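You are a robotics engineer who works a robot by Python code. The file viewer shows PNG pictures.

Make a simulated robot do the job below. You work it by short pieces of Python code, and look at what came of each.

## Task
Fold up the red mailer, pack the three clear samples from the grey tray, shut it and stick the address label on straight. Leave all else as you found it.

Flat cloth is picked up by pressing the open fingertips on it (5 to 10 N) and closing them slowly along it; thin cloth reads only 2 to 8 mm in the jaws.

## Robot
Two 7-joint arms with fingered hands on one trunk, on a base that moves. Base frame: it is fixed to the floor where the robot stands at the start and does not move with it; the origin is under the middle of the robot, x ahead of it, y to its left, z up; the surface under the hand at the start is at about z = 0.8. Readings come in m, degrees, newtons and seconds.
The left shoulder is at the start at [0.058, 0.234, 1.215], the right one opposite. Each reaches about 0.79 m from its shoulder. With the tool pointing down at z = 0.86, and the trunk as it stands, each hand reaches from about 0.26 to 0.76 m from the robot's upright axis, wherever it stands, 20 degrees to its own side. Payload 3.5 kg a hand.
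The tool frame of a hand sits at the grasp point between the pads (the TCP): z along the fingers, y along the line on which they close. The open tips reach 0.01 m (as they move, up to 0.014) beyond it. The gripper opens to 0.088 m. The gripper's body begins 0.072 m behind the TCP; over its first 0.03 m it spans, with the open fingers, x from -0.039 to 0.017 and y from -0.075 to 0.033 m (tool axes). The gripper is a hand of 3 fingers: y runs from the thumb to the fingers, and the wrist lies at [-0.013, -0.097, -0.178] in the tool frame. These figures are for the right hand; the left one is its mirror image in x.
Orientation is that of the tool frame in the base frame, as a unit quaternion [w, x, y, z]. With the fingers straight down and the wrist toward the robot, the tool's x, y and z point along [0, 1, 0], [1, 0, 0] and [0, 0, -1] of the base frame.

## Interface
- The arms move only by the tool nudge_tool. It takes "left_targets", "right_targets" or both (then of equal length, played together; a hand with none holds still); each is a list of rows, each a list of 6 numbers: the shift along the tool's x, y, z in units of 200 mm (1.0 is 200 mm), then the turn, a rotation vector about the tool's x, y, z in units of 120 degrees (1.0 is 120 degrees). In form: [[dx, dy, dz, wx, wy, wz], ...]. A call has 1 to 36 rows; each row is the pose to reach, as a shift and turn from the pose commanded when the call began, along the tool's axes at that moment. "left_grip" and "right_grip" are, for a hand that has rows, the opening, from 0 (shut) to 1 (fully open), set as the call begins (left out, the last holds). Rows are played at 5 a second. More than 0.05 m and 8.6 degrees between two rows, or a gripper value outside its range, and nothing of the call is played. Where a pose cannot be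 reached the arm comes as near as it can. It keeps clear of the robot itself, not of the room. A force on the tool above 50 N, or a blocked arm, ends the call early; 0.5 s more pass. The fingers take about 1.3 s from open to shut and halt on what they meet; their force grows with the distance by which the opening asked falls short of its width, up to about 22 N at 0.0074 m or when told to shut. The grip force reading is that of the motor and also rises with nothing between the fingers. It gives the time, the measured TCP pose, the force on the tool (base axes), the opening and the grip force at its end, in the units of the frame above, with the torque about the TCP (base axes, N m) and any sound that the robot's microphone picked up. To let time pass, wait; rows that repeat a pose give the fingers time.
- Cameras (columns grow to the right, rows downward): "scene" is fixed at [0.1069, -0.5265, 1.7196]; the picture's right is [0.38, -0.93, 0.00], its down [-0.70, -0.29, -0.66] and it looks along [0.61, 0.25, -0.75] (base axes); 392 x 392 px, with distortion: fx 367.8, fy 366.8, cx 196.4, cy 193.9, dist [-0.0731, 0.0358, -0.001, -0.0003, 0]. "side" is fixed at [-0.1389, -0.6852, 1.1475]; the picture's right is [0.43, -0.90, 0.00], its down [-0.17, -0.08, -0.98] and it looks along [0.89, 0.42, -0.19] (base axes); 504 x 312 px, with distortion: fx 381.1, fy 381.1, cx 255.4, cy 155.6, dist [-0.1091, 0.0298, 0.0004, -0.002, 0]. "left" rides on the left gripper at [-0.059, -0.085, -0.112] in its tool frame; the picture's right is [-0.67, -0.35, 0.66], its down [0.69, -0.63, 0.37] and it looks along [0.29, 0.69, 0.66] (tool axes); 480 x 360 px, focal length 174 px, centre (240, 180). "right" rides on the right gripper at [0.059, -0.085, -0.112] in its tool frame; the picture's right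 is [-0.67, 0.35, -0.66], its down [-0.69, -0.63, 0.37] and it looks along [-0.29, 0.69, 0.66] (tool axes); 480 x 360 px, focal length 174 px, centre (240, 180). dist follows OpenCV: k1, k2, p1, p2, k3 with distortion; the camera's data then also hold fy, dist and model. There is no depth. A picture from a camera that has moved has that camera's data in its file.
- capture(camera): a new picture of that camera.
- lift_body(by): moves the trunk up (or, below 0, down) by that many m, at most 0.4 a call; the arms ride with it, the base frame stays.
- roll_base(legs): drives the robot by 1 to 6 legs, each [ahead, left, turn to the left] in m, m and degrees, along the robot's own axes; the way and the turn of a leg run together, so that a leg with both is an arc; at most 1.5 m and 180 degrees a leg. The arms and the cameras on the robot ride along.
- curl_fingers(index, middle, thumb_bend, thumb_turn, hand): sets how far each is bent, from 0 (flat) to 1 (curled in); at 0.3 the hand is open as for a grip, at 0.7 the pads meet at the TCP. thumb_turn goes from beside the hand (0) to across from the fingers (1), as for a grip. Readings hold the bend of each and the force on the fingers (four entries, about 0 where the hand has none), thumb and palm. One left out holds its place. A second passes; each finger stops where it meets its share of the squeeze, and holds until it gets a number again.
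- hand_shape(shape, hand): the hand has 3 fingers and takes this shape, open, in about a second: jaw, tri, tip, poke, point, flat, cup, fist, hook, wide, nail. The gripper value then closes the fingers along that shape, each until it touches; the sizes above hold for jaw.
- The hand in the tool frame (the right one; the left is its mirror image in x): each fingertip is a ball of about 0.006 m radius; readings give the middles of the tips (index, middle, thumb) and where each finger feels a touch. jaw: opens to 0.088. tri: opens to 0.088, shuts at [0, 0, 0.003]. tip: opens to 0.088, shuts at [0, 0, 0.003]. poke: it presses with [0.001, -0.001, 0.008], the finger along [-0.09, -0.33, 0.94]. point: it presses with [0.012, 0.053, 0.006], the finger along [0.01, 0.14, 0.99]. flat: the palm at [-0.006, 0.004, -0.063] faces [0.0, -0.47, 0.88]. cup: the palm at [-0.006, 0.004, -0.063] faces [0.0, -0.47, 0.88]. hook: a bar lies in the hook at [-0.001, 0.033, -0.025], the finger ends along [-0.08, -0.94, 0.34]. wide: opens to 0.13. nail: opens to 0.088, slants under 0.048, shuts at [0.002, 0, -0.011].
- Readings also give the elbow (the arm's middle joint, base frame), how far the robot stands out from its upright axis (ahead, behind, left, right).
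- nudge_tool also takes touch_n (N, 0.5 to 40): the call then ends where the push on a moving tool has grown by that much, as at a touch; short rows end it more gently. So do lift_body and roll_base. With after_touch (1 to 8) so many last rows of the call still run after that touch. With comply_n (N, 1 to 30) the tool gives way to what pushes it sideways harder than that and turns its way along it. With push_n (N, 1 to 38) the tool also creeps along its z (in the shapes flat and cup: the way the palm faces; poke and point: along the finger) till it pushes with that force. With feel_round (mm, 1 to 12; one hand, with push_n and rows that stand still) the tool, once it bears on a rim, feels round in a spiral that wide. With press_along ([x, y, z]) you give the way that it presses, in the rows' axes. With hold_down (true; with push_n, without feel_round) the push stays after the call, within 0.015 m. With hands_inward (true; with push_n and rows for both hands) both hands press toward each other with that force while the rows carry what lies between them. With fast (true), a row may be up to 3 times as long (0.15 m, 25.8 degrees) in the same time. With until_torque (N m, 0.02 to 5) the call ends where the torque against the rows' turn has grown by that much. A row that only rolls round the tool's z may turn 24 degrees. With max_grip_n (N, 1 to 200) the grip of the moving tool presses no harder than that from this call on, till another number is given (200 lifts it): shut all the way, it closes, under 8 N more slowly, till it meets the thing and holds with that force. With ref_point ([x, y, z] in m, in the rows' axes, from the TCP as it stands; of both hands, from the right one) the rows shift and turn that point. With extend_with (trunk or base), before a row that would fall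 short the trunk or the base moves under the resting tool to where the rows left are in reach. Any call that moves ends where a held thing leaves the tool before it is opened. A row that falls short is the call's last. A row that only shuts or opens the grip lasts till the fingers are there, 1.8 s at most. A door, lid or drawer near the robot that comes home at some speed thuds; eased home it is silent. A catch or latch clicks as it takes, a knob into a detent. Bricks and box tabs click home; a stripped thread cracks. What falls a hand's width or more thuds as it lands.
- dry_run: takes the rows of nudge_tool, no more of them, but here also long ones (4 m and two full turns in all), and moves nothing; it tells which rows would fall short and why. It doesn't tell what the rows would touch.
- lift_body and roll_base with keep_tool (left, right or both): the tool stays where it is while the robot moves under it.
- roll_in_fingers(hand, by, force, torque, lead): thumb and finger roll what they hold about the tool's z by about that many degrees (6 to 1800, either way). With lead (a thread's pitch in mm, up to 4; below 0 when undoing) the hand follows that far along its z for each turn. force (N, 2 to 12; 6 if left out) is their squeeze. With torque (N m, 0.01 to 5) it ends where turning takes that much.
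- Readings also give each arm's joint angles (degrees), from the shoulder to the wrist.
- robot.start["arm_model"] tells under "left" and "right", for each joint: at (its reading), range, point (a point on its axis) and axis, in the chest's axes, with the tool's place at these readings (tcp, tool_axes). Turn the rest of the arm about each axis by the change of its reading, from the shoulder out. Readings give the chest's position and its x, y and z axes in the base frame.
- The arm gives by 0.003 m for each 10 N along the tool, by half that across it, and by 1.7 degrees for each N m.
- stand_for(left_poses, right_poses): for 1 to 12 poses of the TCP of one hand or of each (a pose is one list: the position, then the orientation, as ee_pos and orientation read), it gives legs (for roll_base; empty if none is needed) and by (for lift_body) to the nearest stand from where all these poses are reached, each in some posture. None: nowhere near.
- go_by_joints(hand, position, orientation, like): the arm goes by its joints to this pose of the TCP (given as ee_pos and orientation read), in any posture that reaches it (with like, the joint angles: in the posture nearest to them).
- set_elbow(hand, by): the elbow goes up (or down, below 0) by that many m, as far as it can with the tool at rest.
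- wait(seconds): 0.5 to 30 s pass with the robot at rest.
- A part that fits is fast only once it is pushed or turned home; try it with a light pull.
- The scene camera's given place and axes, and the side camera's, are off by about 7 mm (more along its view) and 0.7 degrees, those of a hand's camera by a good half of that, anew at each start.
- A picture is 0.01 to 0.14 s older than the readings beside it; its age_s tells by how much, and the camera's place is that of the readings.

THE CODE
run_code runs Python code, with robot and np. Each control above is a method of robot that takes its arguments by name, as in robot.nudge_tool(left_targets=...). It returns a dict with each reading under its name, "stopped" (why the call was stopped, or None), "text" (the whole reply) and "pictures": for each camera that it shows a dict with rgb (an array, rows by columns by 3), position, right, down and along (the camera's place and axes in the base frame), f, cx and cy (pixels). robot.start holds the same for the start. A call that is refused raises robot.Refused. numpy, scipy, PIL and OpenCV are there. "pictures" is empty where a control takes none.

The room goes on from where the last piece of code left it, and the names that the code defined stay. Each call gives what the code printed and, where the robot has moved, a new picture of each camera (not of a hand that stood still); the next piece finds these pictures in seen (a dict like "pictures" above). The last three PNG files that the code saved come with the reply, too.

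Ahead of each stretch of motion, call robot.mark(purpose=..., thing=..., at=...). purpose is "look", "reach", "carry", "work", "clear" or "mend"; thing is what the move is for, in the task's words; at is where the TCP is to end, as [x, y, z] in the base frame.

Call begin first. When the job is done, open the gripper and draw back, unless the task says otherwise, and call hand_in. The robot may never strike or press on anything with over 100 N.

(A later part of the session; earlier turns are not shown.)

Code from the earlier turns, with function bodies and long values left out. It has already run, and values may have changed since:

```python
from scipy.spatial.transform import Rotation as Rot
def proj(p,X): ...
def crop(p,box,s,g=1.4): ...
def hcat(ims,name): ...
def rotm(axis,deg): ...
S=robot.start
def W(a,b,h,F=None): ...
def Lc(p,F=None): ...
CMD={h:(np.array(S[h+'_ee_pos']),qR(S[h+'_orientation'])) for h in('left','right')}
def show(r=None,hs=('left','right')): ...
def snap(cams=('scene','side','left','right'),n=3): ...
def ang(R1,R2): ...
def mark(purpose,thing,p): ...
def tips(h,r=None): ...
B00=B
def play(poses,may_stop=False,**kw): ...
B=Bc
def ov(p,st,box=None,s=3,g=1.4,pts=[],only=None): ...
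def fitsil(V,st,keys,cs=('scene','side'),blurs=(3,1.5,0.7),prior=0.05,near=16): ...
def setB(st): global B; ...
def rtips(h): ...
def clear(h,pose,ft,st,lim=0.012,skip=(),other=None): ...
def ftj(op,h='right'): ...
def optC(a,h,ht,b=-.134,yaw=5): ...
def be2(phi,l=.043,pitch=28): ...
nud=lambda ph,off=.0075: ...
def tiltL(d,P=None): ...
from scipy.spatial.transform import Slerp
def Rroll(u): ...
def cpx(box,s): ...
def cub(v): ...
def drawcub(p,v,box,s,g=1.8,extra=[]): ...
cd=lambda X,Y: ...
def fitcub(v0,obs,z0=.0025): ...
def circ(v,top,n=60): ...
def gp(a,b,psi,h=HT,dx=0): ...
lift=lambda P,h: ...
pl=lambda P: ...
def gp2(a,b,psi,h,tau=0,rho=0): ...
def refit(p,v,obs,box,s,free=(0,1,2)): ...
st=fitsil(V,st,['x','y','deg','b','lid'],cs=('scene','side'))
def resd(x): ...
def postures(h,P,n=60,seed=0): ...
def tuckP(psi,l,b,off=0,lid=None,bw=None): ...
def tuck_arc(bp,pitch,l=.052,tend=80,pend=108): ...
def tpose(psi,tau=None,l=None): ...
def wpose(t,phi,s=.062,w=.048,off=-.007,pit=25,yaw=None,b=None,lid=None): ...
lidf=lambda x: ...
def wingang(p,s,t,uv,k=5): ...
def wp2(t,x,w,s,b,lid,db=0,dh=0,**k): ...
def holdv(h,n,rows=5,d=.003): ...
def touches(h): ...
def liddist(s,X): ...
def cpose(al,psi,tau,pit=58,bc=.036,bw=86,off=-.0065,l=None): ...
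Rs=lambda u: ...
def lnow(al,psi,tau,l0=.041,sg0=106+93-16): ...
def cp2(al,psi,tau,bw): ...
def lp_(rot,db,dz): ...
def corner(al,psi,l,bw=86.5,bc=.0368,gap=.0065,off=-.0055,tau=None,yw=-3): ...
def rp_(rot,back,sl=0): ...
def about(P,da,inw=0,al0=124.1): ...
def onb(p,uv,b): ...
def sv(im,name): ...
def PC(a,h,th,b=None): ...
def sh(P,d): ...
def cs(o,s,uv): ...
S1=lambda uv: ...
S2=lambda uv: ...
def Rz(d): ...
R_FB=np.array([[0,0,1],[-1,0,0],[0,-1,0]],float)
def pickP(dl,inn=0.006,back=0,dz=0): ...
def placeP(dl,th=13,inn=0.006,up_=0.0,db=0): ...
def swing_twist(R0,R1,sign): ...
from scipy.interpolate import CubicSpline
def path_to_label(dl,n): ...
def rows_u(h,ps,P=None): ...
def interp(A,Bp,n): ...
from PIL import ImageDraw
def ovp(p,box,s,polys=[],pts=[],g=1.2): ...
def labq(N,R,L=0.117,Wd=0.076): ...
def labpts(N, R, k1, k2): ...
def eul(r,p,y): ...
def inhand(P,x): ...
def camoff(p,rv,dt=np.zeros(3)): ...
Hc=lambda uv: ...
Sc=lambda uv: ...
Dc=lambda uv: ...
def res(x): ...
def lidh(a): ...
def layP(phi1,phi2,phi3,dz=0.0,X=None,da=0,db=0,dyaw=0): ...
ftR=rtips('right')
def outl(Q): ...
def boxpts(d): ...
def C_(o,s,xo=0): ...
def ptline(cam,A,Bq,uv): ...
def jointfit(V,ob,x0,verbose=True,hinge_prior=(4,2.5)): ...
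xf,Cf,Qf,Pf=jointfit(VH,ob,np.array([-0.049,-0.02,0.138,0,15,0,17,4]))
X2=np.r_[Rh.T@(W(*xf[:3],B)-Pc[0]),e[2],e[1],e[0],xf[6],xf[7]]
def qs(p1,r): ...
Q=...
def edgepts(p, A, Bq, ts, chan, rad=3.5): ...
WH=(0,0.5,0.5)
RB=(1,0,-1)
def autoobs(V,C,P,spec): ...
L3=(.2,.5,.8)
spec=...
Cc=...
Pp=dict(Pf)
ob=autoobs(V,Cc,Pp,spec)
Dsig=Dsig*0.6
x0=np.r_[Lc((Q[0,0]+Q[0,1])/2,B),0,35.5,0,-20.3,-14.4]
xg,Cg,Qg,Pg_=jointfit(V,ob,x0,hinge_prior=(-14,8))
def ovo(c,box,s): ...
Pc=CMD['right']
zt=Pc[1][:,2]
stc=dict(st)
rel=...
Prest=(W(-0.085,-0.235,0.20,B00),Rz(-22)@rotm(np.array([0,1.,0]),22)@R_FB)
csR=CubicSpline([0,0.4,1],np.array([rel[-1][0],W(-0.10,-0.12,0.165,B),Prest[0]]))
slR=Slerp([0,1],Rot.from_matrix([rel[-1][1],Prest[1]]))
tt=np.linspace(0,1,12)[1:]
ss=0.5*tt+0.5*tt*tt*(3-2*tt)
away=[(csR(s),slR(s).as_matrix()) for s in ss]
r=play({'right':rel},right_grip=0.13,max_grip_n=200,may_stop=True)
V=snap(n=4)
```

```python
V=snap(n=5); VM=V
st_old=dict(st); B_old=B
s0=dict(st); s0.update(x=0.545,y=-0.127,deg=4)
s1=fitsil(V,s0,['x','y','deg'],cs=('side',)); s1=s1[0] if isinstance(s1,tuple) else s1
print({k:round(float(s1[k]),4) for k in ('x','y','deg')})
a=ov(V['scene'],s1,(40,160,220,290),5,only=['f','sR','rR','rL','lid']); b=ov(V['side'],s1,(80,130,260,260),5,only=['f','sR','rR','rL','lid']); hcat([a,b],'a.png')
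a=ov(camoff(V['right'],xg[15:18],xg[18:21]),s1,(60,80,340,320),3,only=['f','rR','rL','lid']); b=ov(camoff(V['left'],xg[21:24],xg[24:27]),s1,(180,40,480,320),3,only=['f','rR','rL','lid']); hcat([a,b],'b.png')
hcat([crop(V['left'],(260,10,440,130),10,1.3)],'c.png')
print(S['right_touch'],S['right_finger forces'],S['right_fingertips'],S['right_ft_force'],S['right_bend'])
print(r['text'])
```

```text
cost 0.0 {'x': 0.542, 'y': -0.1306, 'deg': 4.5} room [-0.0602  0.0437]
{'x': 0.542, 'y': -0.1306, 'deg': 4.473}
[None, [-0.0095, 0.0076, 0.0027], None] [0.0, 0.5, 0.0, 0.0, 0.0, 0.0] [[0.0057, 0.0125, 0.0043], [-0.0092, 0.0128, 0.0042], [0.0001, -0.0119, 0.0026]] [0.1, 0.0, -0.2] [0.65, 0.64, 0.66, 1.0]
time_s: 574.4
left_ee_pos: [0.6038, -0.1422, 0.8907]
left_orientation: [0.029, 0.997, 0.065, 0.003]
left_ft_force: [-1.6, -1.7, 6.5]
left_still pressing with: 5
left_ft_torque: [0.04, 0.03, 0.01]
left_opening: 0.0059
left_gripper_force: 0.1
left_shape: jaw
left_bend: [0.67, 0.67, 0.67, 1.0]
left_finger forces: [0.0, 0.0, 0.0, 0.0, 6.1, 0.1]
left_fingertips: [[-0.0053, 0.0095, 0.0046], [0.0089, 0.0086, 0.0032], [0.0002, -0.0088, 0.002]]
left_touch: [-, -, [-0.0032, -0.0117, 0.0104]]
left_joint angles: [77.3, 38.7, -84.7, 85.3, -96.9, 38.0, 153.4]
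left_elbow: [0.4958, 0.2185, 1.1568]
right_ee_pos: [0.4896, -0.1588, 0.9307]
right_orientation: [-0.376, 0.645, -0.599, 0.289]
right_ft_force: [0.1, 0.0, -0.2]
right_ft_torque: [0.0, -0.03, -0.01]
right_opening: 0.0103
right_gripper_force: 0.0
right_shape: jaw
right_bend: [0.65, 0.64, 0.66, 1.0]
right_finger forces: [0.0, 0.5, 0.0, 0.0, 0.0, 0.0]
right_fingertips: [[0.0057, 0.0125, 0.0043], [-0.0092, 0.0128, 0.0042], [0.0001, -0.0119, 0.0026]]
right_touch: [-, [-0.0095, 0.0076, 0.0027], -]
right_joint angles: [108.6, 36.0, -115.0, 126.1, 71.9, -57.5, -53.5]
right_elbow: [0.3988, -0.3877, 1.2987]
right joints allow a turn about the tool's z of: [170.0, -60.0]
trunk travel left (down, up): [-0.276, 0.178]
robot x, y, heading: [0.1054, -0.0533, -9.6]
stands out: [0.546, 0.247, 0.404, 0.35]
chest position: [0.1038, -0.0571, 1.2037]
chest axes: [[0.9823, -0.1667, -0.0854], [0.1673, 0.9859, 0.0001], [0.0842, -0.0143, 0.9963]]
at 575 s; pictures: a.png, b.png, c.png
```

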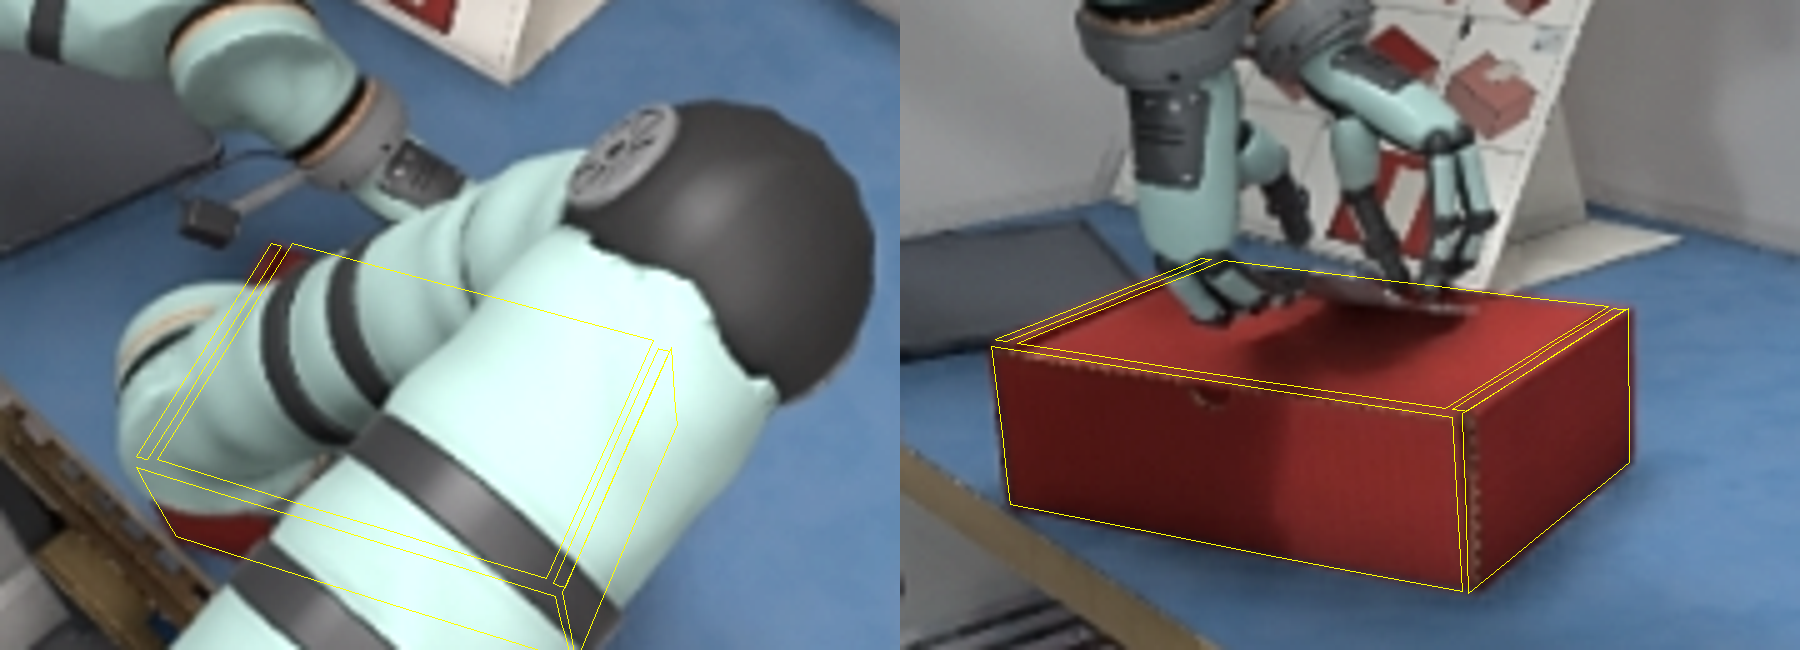

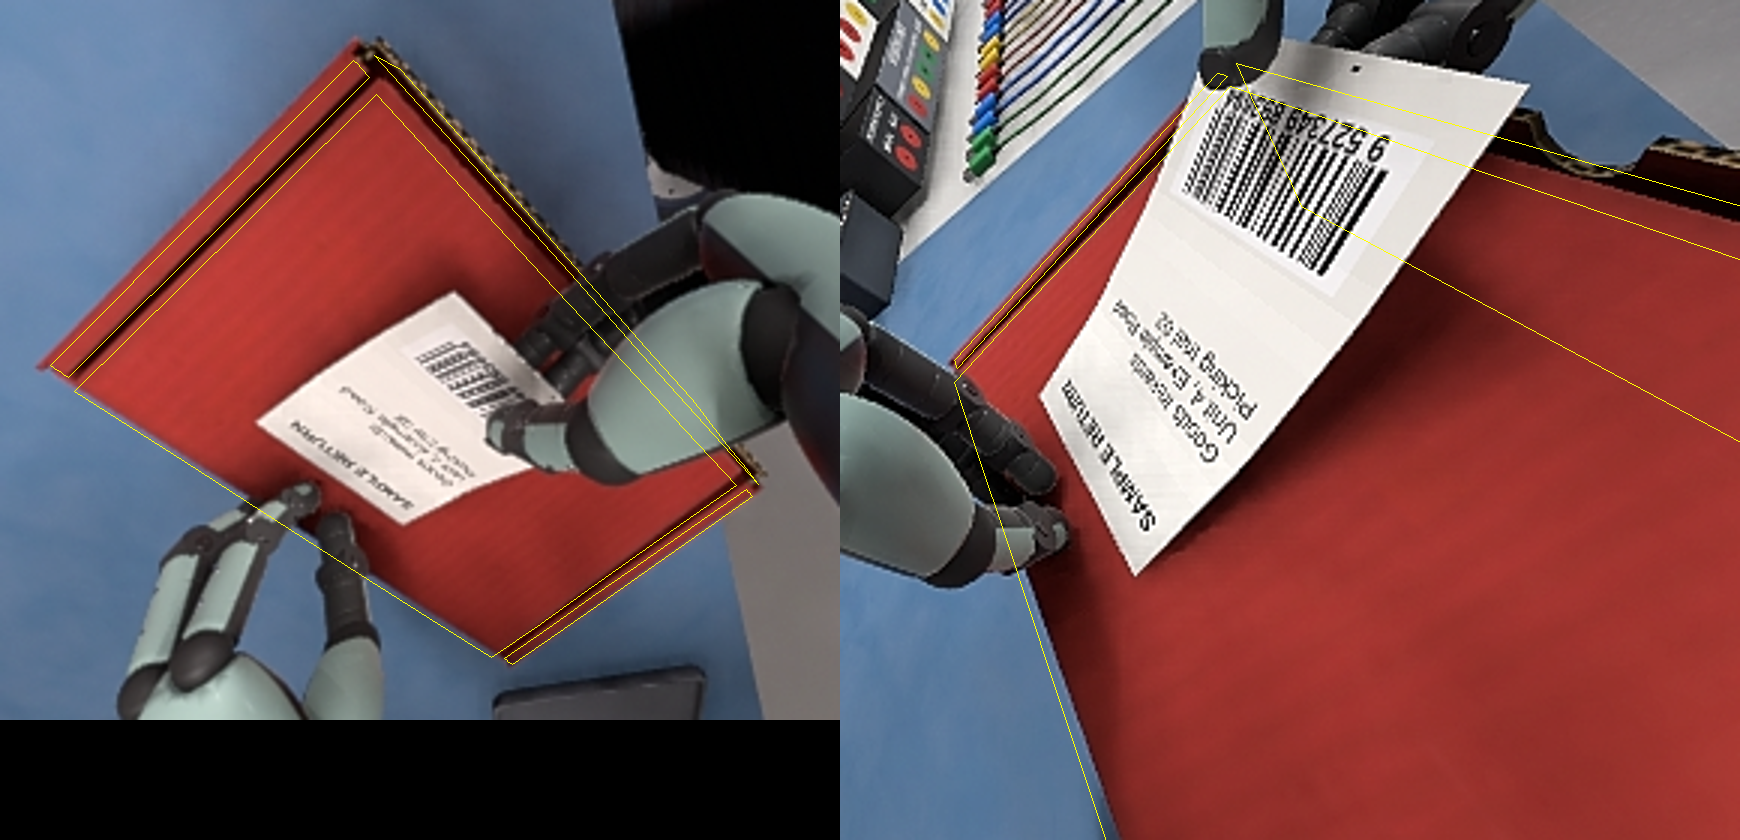

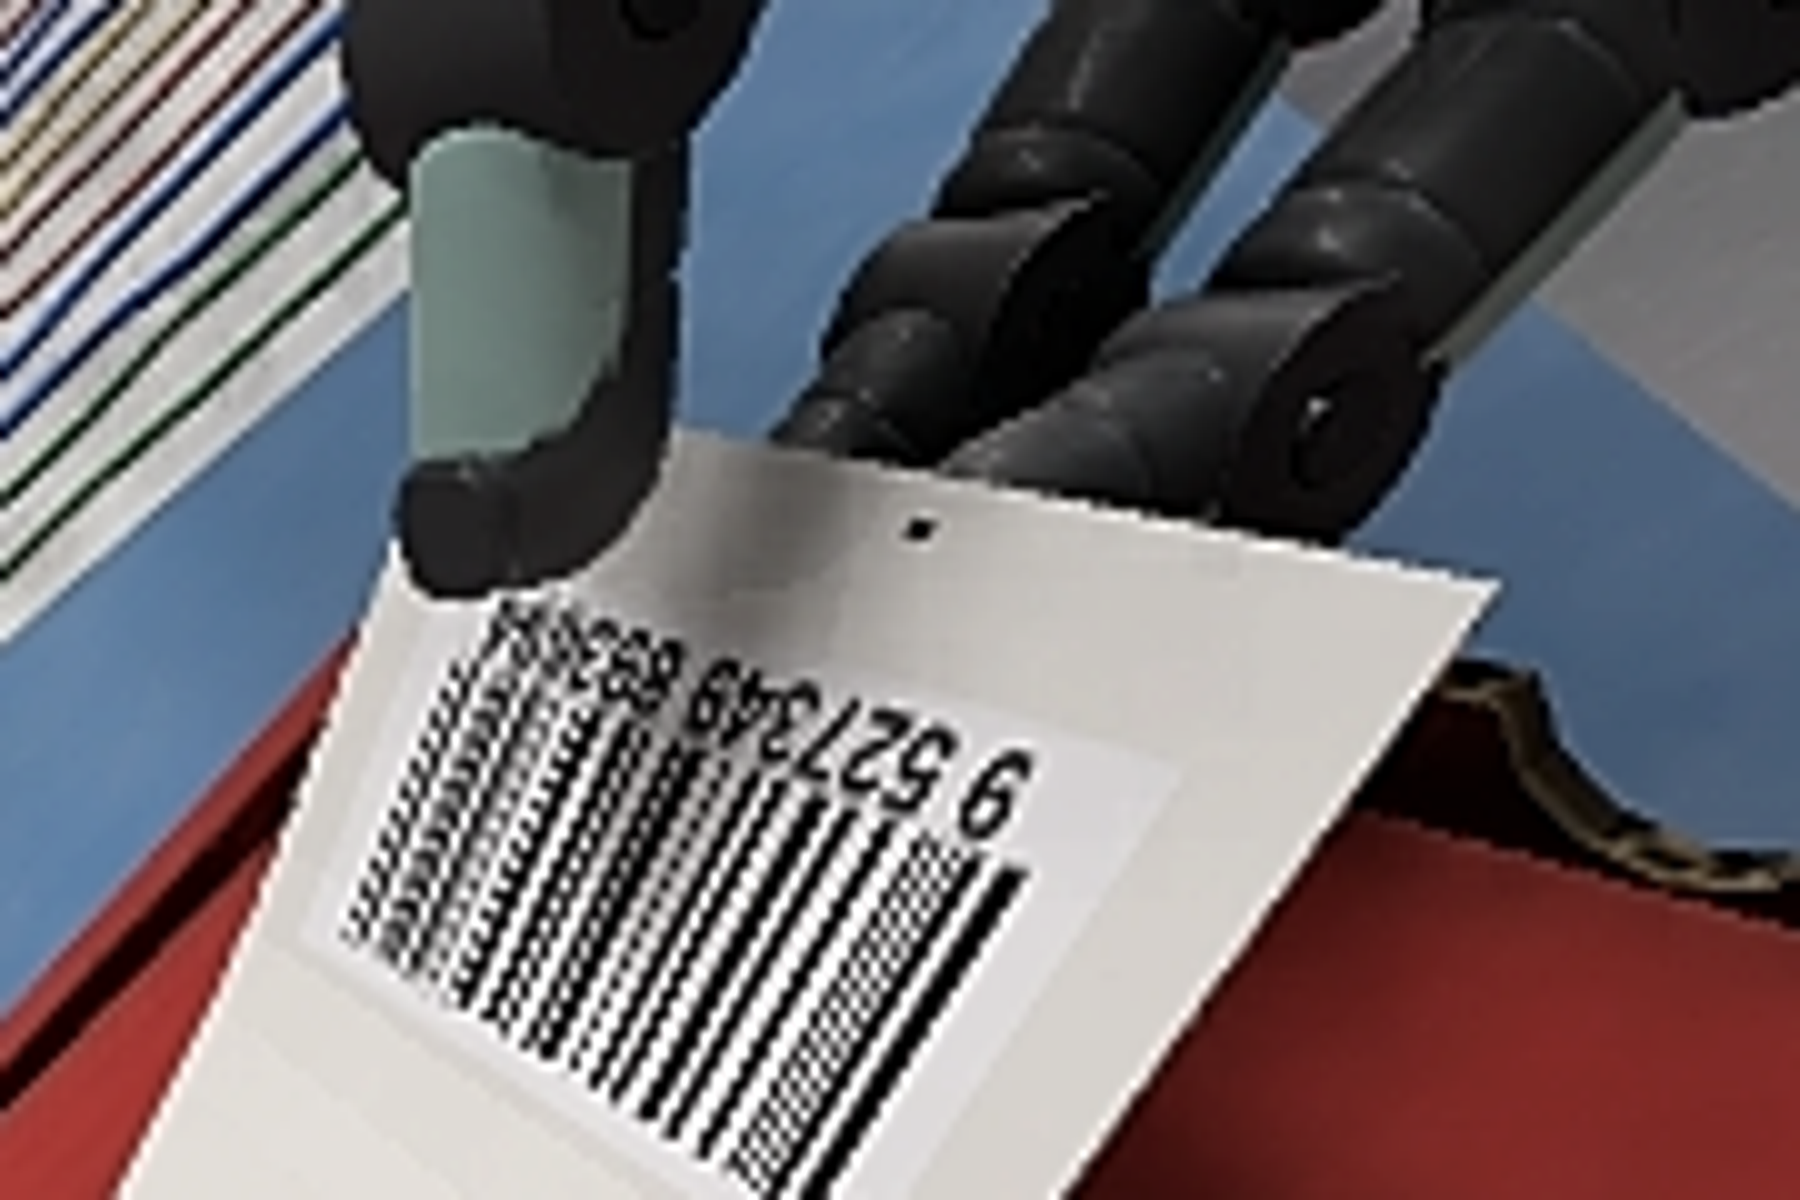

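```python
st.update(x=float(s1['x']),y=float(s1['y']),deg=float(s1['deg'])); setB(st)
rb=C_((60,80),6); lb=C_((180,60),6); lc=C_((260,10),10); ds=C_((95,140),8)
ob0=[('right','SRb',rb(72,737),1),('right','SRf',rb(710,72),.7),('right','LRf',rb(765,157),1),('right','LRb',rb(155,757),1),('right','SLb',rb(1018,1332),.7),('right','SLf',rb(1523,972),.7),('right','LLf',rb(1485,940),.7),
('right','3R',rb(512,846),1),('right','3L',rb(808,1054),1),('right','0R',rb(908,580),1),('right','2R',rb(625,757),.3),('right','1R',rb(765,665),.3),('right','2L',rb(930,988),.3),('right',('0R','0L'),rb(1125,803),1),('right',('1L','2L'),rb(1050,940),1),
('left','3R',lb(398,672),1),('left','3L',lb(591,1034),1),('left','0L',lb(1383,48),1),('left','2R',lb(515,487),.4),('left','2L',lb(795,832),.4),('left',('0R','0L'),lc(690,432),1),('left',('0R','1R'),lc(390,555),1),('left',('1L','0L'),lb(1150,372),1),('left',('1L','2L'),lb(900,705),1),
('left','SRb',lb(217,605),1),('left',('SRb','SRf'),lb(680,90),1),('left',('LRb','LLb'),lb(378,1030),1),('left',('LRb','LLb'),lb(520,1435),1),('left',('LRf','LLf'),lb(1300,190),1),('left',('LRf','LLf'),lb(1550,258),1),
('side','SRb',ds(1055,412),1.5),('side','SRf',ds(797,582),1),('side','3R',ds(808,417),1.5)]
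xh,Ch,Qh,Ph_=jointfit(VM,ob0,np.array([-0.055,-0.02,0.12,0,25,0,-3,-8]),hinge_prior=(-8,8))
Cg,Qg,Pg_,ob=Ch,Qh,Ph_,ob0
hcat([ovo('right',(60,80,340,320),3),ovo('left',(180,40,480,320),3)],'a.png')
print([np.round(Lc(t,B),4) for t in tips('right')],[np.round(Lc(t,B),4) for t in tips('left')])
print('corners room',[np.round(Lc(W(a_,b_,0,B),B00)[:2],4) for a_,b_ in((-0.081,0.125),(-0.081,-0.125))])
```

```text
code235:9: RuntimeWarning: invalid value encountered in divide
  a=np.ravel(proj(cam,A)); b=np.ravel(proj(cam,Bq)); t=(b-a)/np.linalg.norm(b-a); d=np.array(uv)-a
label [ -0.0591  -0.0198   0.1268  -1.3166  31.2361  -0.5951  -6.4012 -10.8091] 
  sd [0.0007 0.0007 0.001  0.5635 1.339  0.3909 2.7483 2.9232]
box [ 0.0813  0.1254  0.0803  0.0776 -0.0788  0.0771  0.113 ]
cams [[-0.1379 -0.8186  0.5812  0.0017  0.0033  0.0003]
 [-0.1244  0.4378  0.4718 -0.001   0.0015 -0.0032]
 [ 0.      0.      0.     -0.      0.     -0.    ]
 [-0.0011 -0.0329  0.0064 -0.0007  0.0001 -0.0002]]
ri:SRb=[ 0.1 -0.6] ri:SRf=[0.2 0.6] ri:LRf=[-0.  -0.3] ri:LRb=[-0.4  1.2] ri:SLb=[-0.2  0.2] ri:SLf=[0.5 1. ] ri:LLf=[-0.1  1. ] ri:3R=[0.2 0.1] ri:3L=[-0.5 -1.4] ri:0R=[-0.2  0.8] ri:2R=[ 1.5 -0.7] ri:1R=[-1.1  0.9] ri:2L=[-0.1 -1.7] ri:('0R', '0L')=[1.3] ri:('1L', '2L')=[-0.5] le:3R=[-0.   0.9] le:3L=[-0.5  0.6] le:0L=[-0.3  0. ] le:2R=[0.7 1.9] le:2L=[-0.2  0.1] le:('0R', '0L')=[1.3] le:('0R', '1R')=[0.7] le:('1L', '0L')=[-0.] le:('1L', '2L')=[-0.4] le:SRb=[-0.2 -0.2] le:('SRb', 'SRf')=[-0.2] le:('LRb', 'LLb')=[0.2] le:('LRb', 'LLb')=[0.4] le:('LRf', 'LLf')=[0.5] le:('LRf', 'LLf')=[-0.5] si:SRb=[0.3 0.1] si:SRf=[-1.1  0.4] si:3R=[-0.1 -0.3] 
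[[[-0.0591, 0.0182, 0.1261], [-0.059, -0.0578, 0.1276]], [[-0.0258, 0.0178, 0.1059], [-0.0257, -0.0582, 0.1073]], [[0.0096, 0.0176, 0.0895], [0.0097, -0.0584, 0.091]], [[0.0474, 0.0174, 0.08], [0.0476, -0.0586, 0.0815]]]
[array([-0.0576, -0.0288,  0.1163]), array([-0.0584, -0.0139,  0.1173]), array([-0.0457, -0.0244,  0.138 ])] [array([ 0.0559, -0.0264,  0.0854]), array([ 0.0701, -0.0246,  0.0868]), array([ 0.0605, -0.0077,  0.087 ])]
corners room [array([-0.1792,  0.1333]), array([-0.0933, -0.1015])]
at 575 s; pictures: a.png
```

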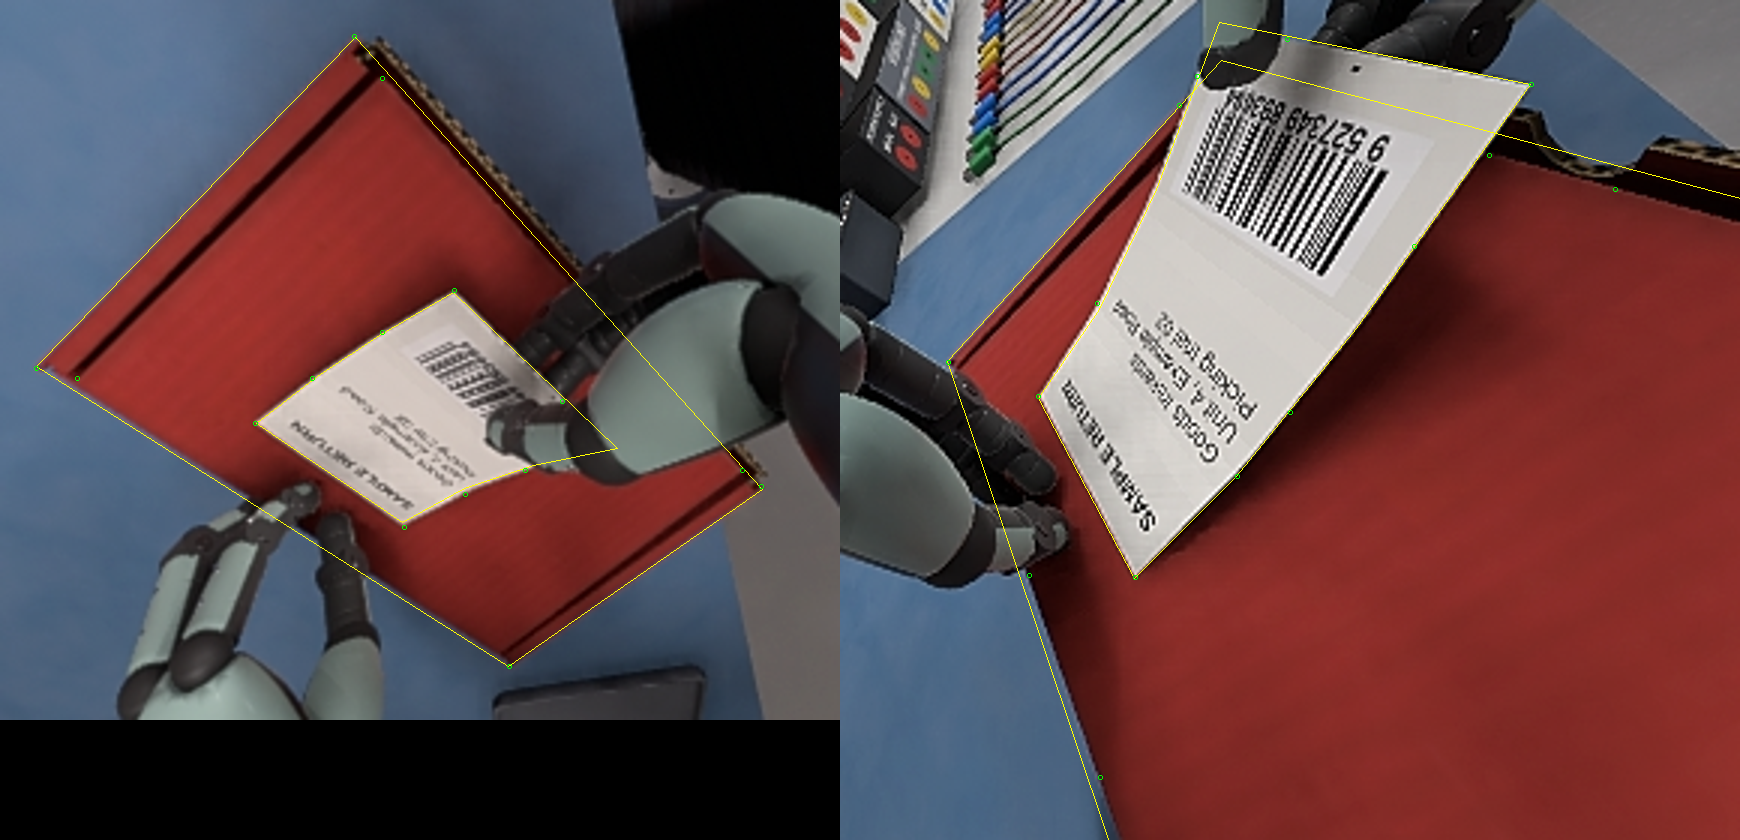

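```python
Pc=CMD['right']
Pup=layP(13,29,33,dz=0.012,X=X2,da=-0.014)
print(np.round(Lc(Pc[0],B),4),np.round(Lc(Pup[0],B),4),ang(Pc[1],Pup[1]), min(clear('right',Pup,ftR,st,lim=0.05).values()))
ps=[Pc]*3+interp(Pc,Pup,5)
mark('mend','address label',Pup[0])
r=play({'right':ps},right_grip=0.0,max_grip_n=10,touch_n=3.5,may_stop=True)
show(); print(rtips('right'))
V=snap(n=5); VN=V
Q=inhand(CMD['right'],X2)
bt=[Ph_[k] for k in ('SLb','SRb','SRf','SLf')]
hcat([ovp(camoff(V['right'],xh[15:18],xh[18:21]),(80,50,350,290),7,[outl(Q),bt],[])],'a.png')
hcat([ovp(camoff(V['left'],xh[21:24],xh[24:27]),(180,20,440,300),6,[outl(Q),bt],[])],'b.png')
hcat([ovp(V['side'],(90,150,240,255),10,[outl(Q),bt],[])],'c.png')
```

```text
[-0.0533 -0.0248  0.1291] [-0.0543 -0.0221  0.1363] 22.66017999931776 22
t 577.7 stopped None
  >> left_still pressing with: 5
  >> left_touch: [-, -, [-0.002, -0.014, 0.0111]]
  >> right_touch: [[0.0039, 0.0008, 0.0019], [-0.0107, 0.0048, 0.0022], [0.001, -0.0005, 0.0021]]
  >> right joints allow a turn about the tool's z of: [250.0, -60.0]
  left [ 0.0611 -0.0162  0.0898] cmd [ 0.0611 -0.0154  0.088 ] F [0.7 0.1 5.7] op 0.0061 ff [0.1, 0.0, 0.0, 0.0, 4.5, 0.0] q [77, 39, -85, 85, -97, 38, 154]
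  right [-0.0559 -0.023   0.1356] cmd [-0.0543 -0.0221  0.1363] F [ 0.2 -0.   0.3] op 0.0013 ff [2.8, 1.0, 0.0, 0.0, 4.7, 0.0] q [100, 31, -117, 133, 49, -88, -21]
[[ 0.0047  0.0047  0.0033]
 [-0.0092  0.009   0.0035]
 [-0.0011 -0.0038  0.0023]]
at 578 s; pictures: scene, right, side, a.png, b.png, c.png
```

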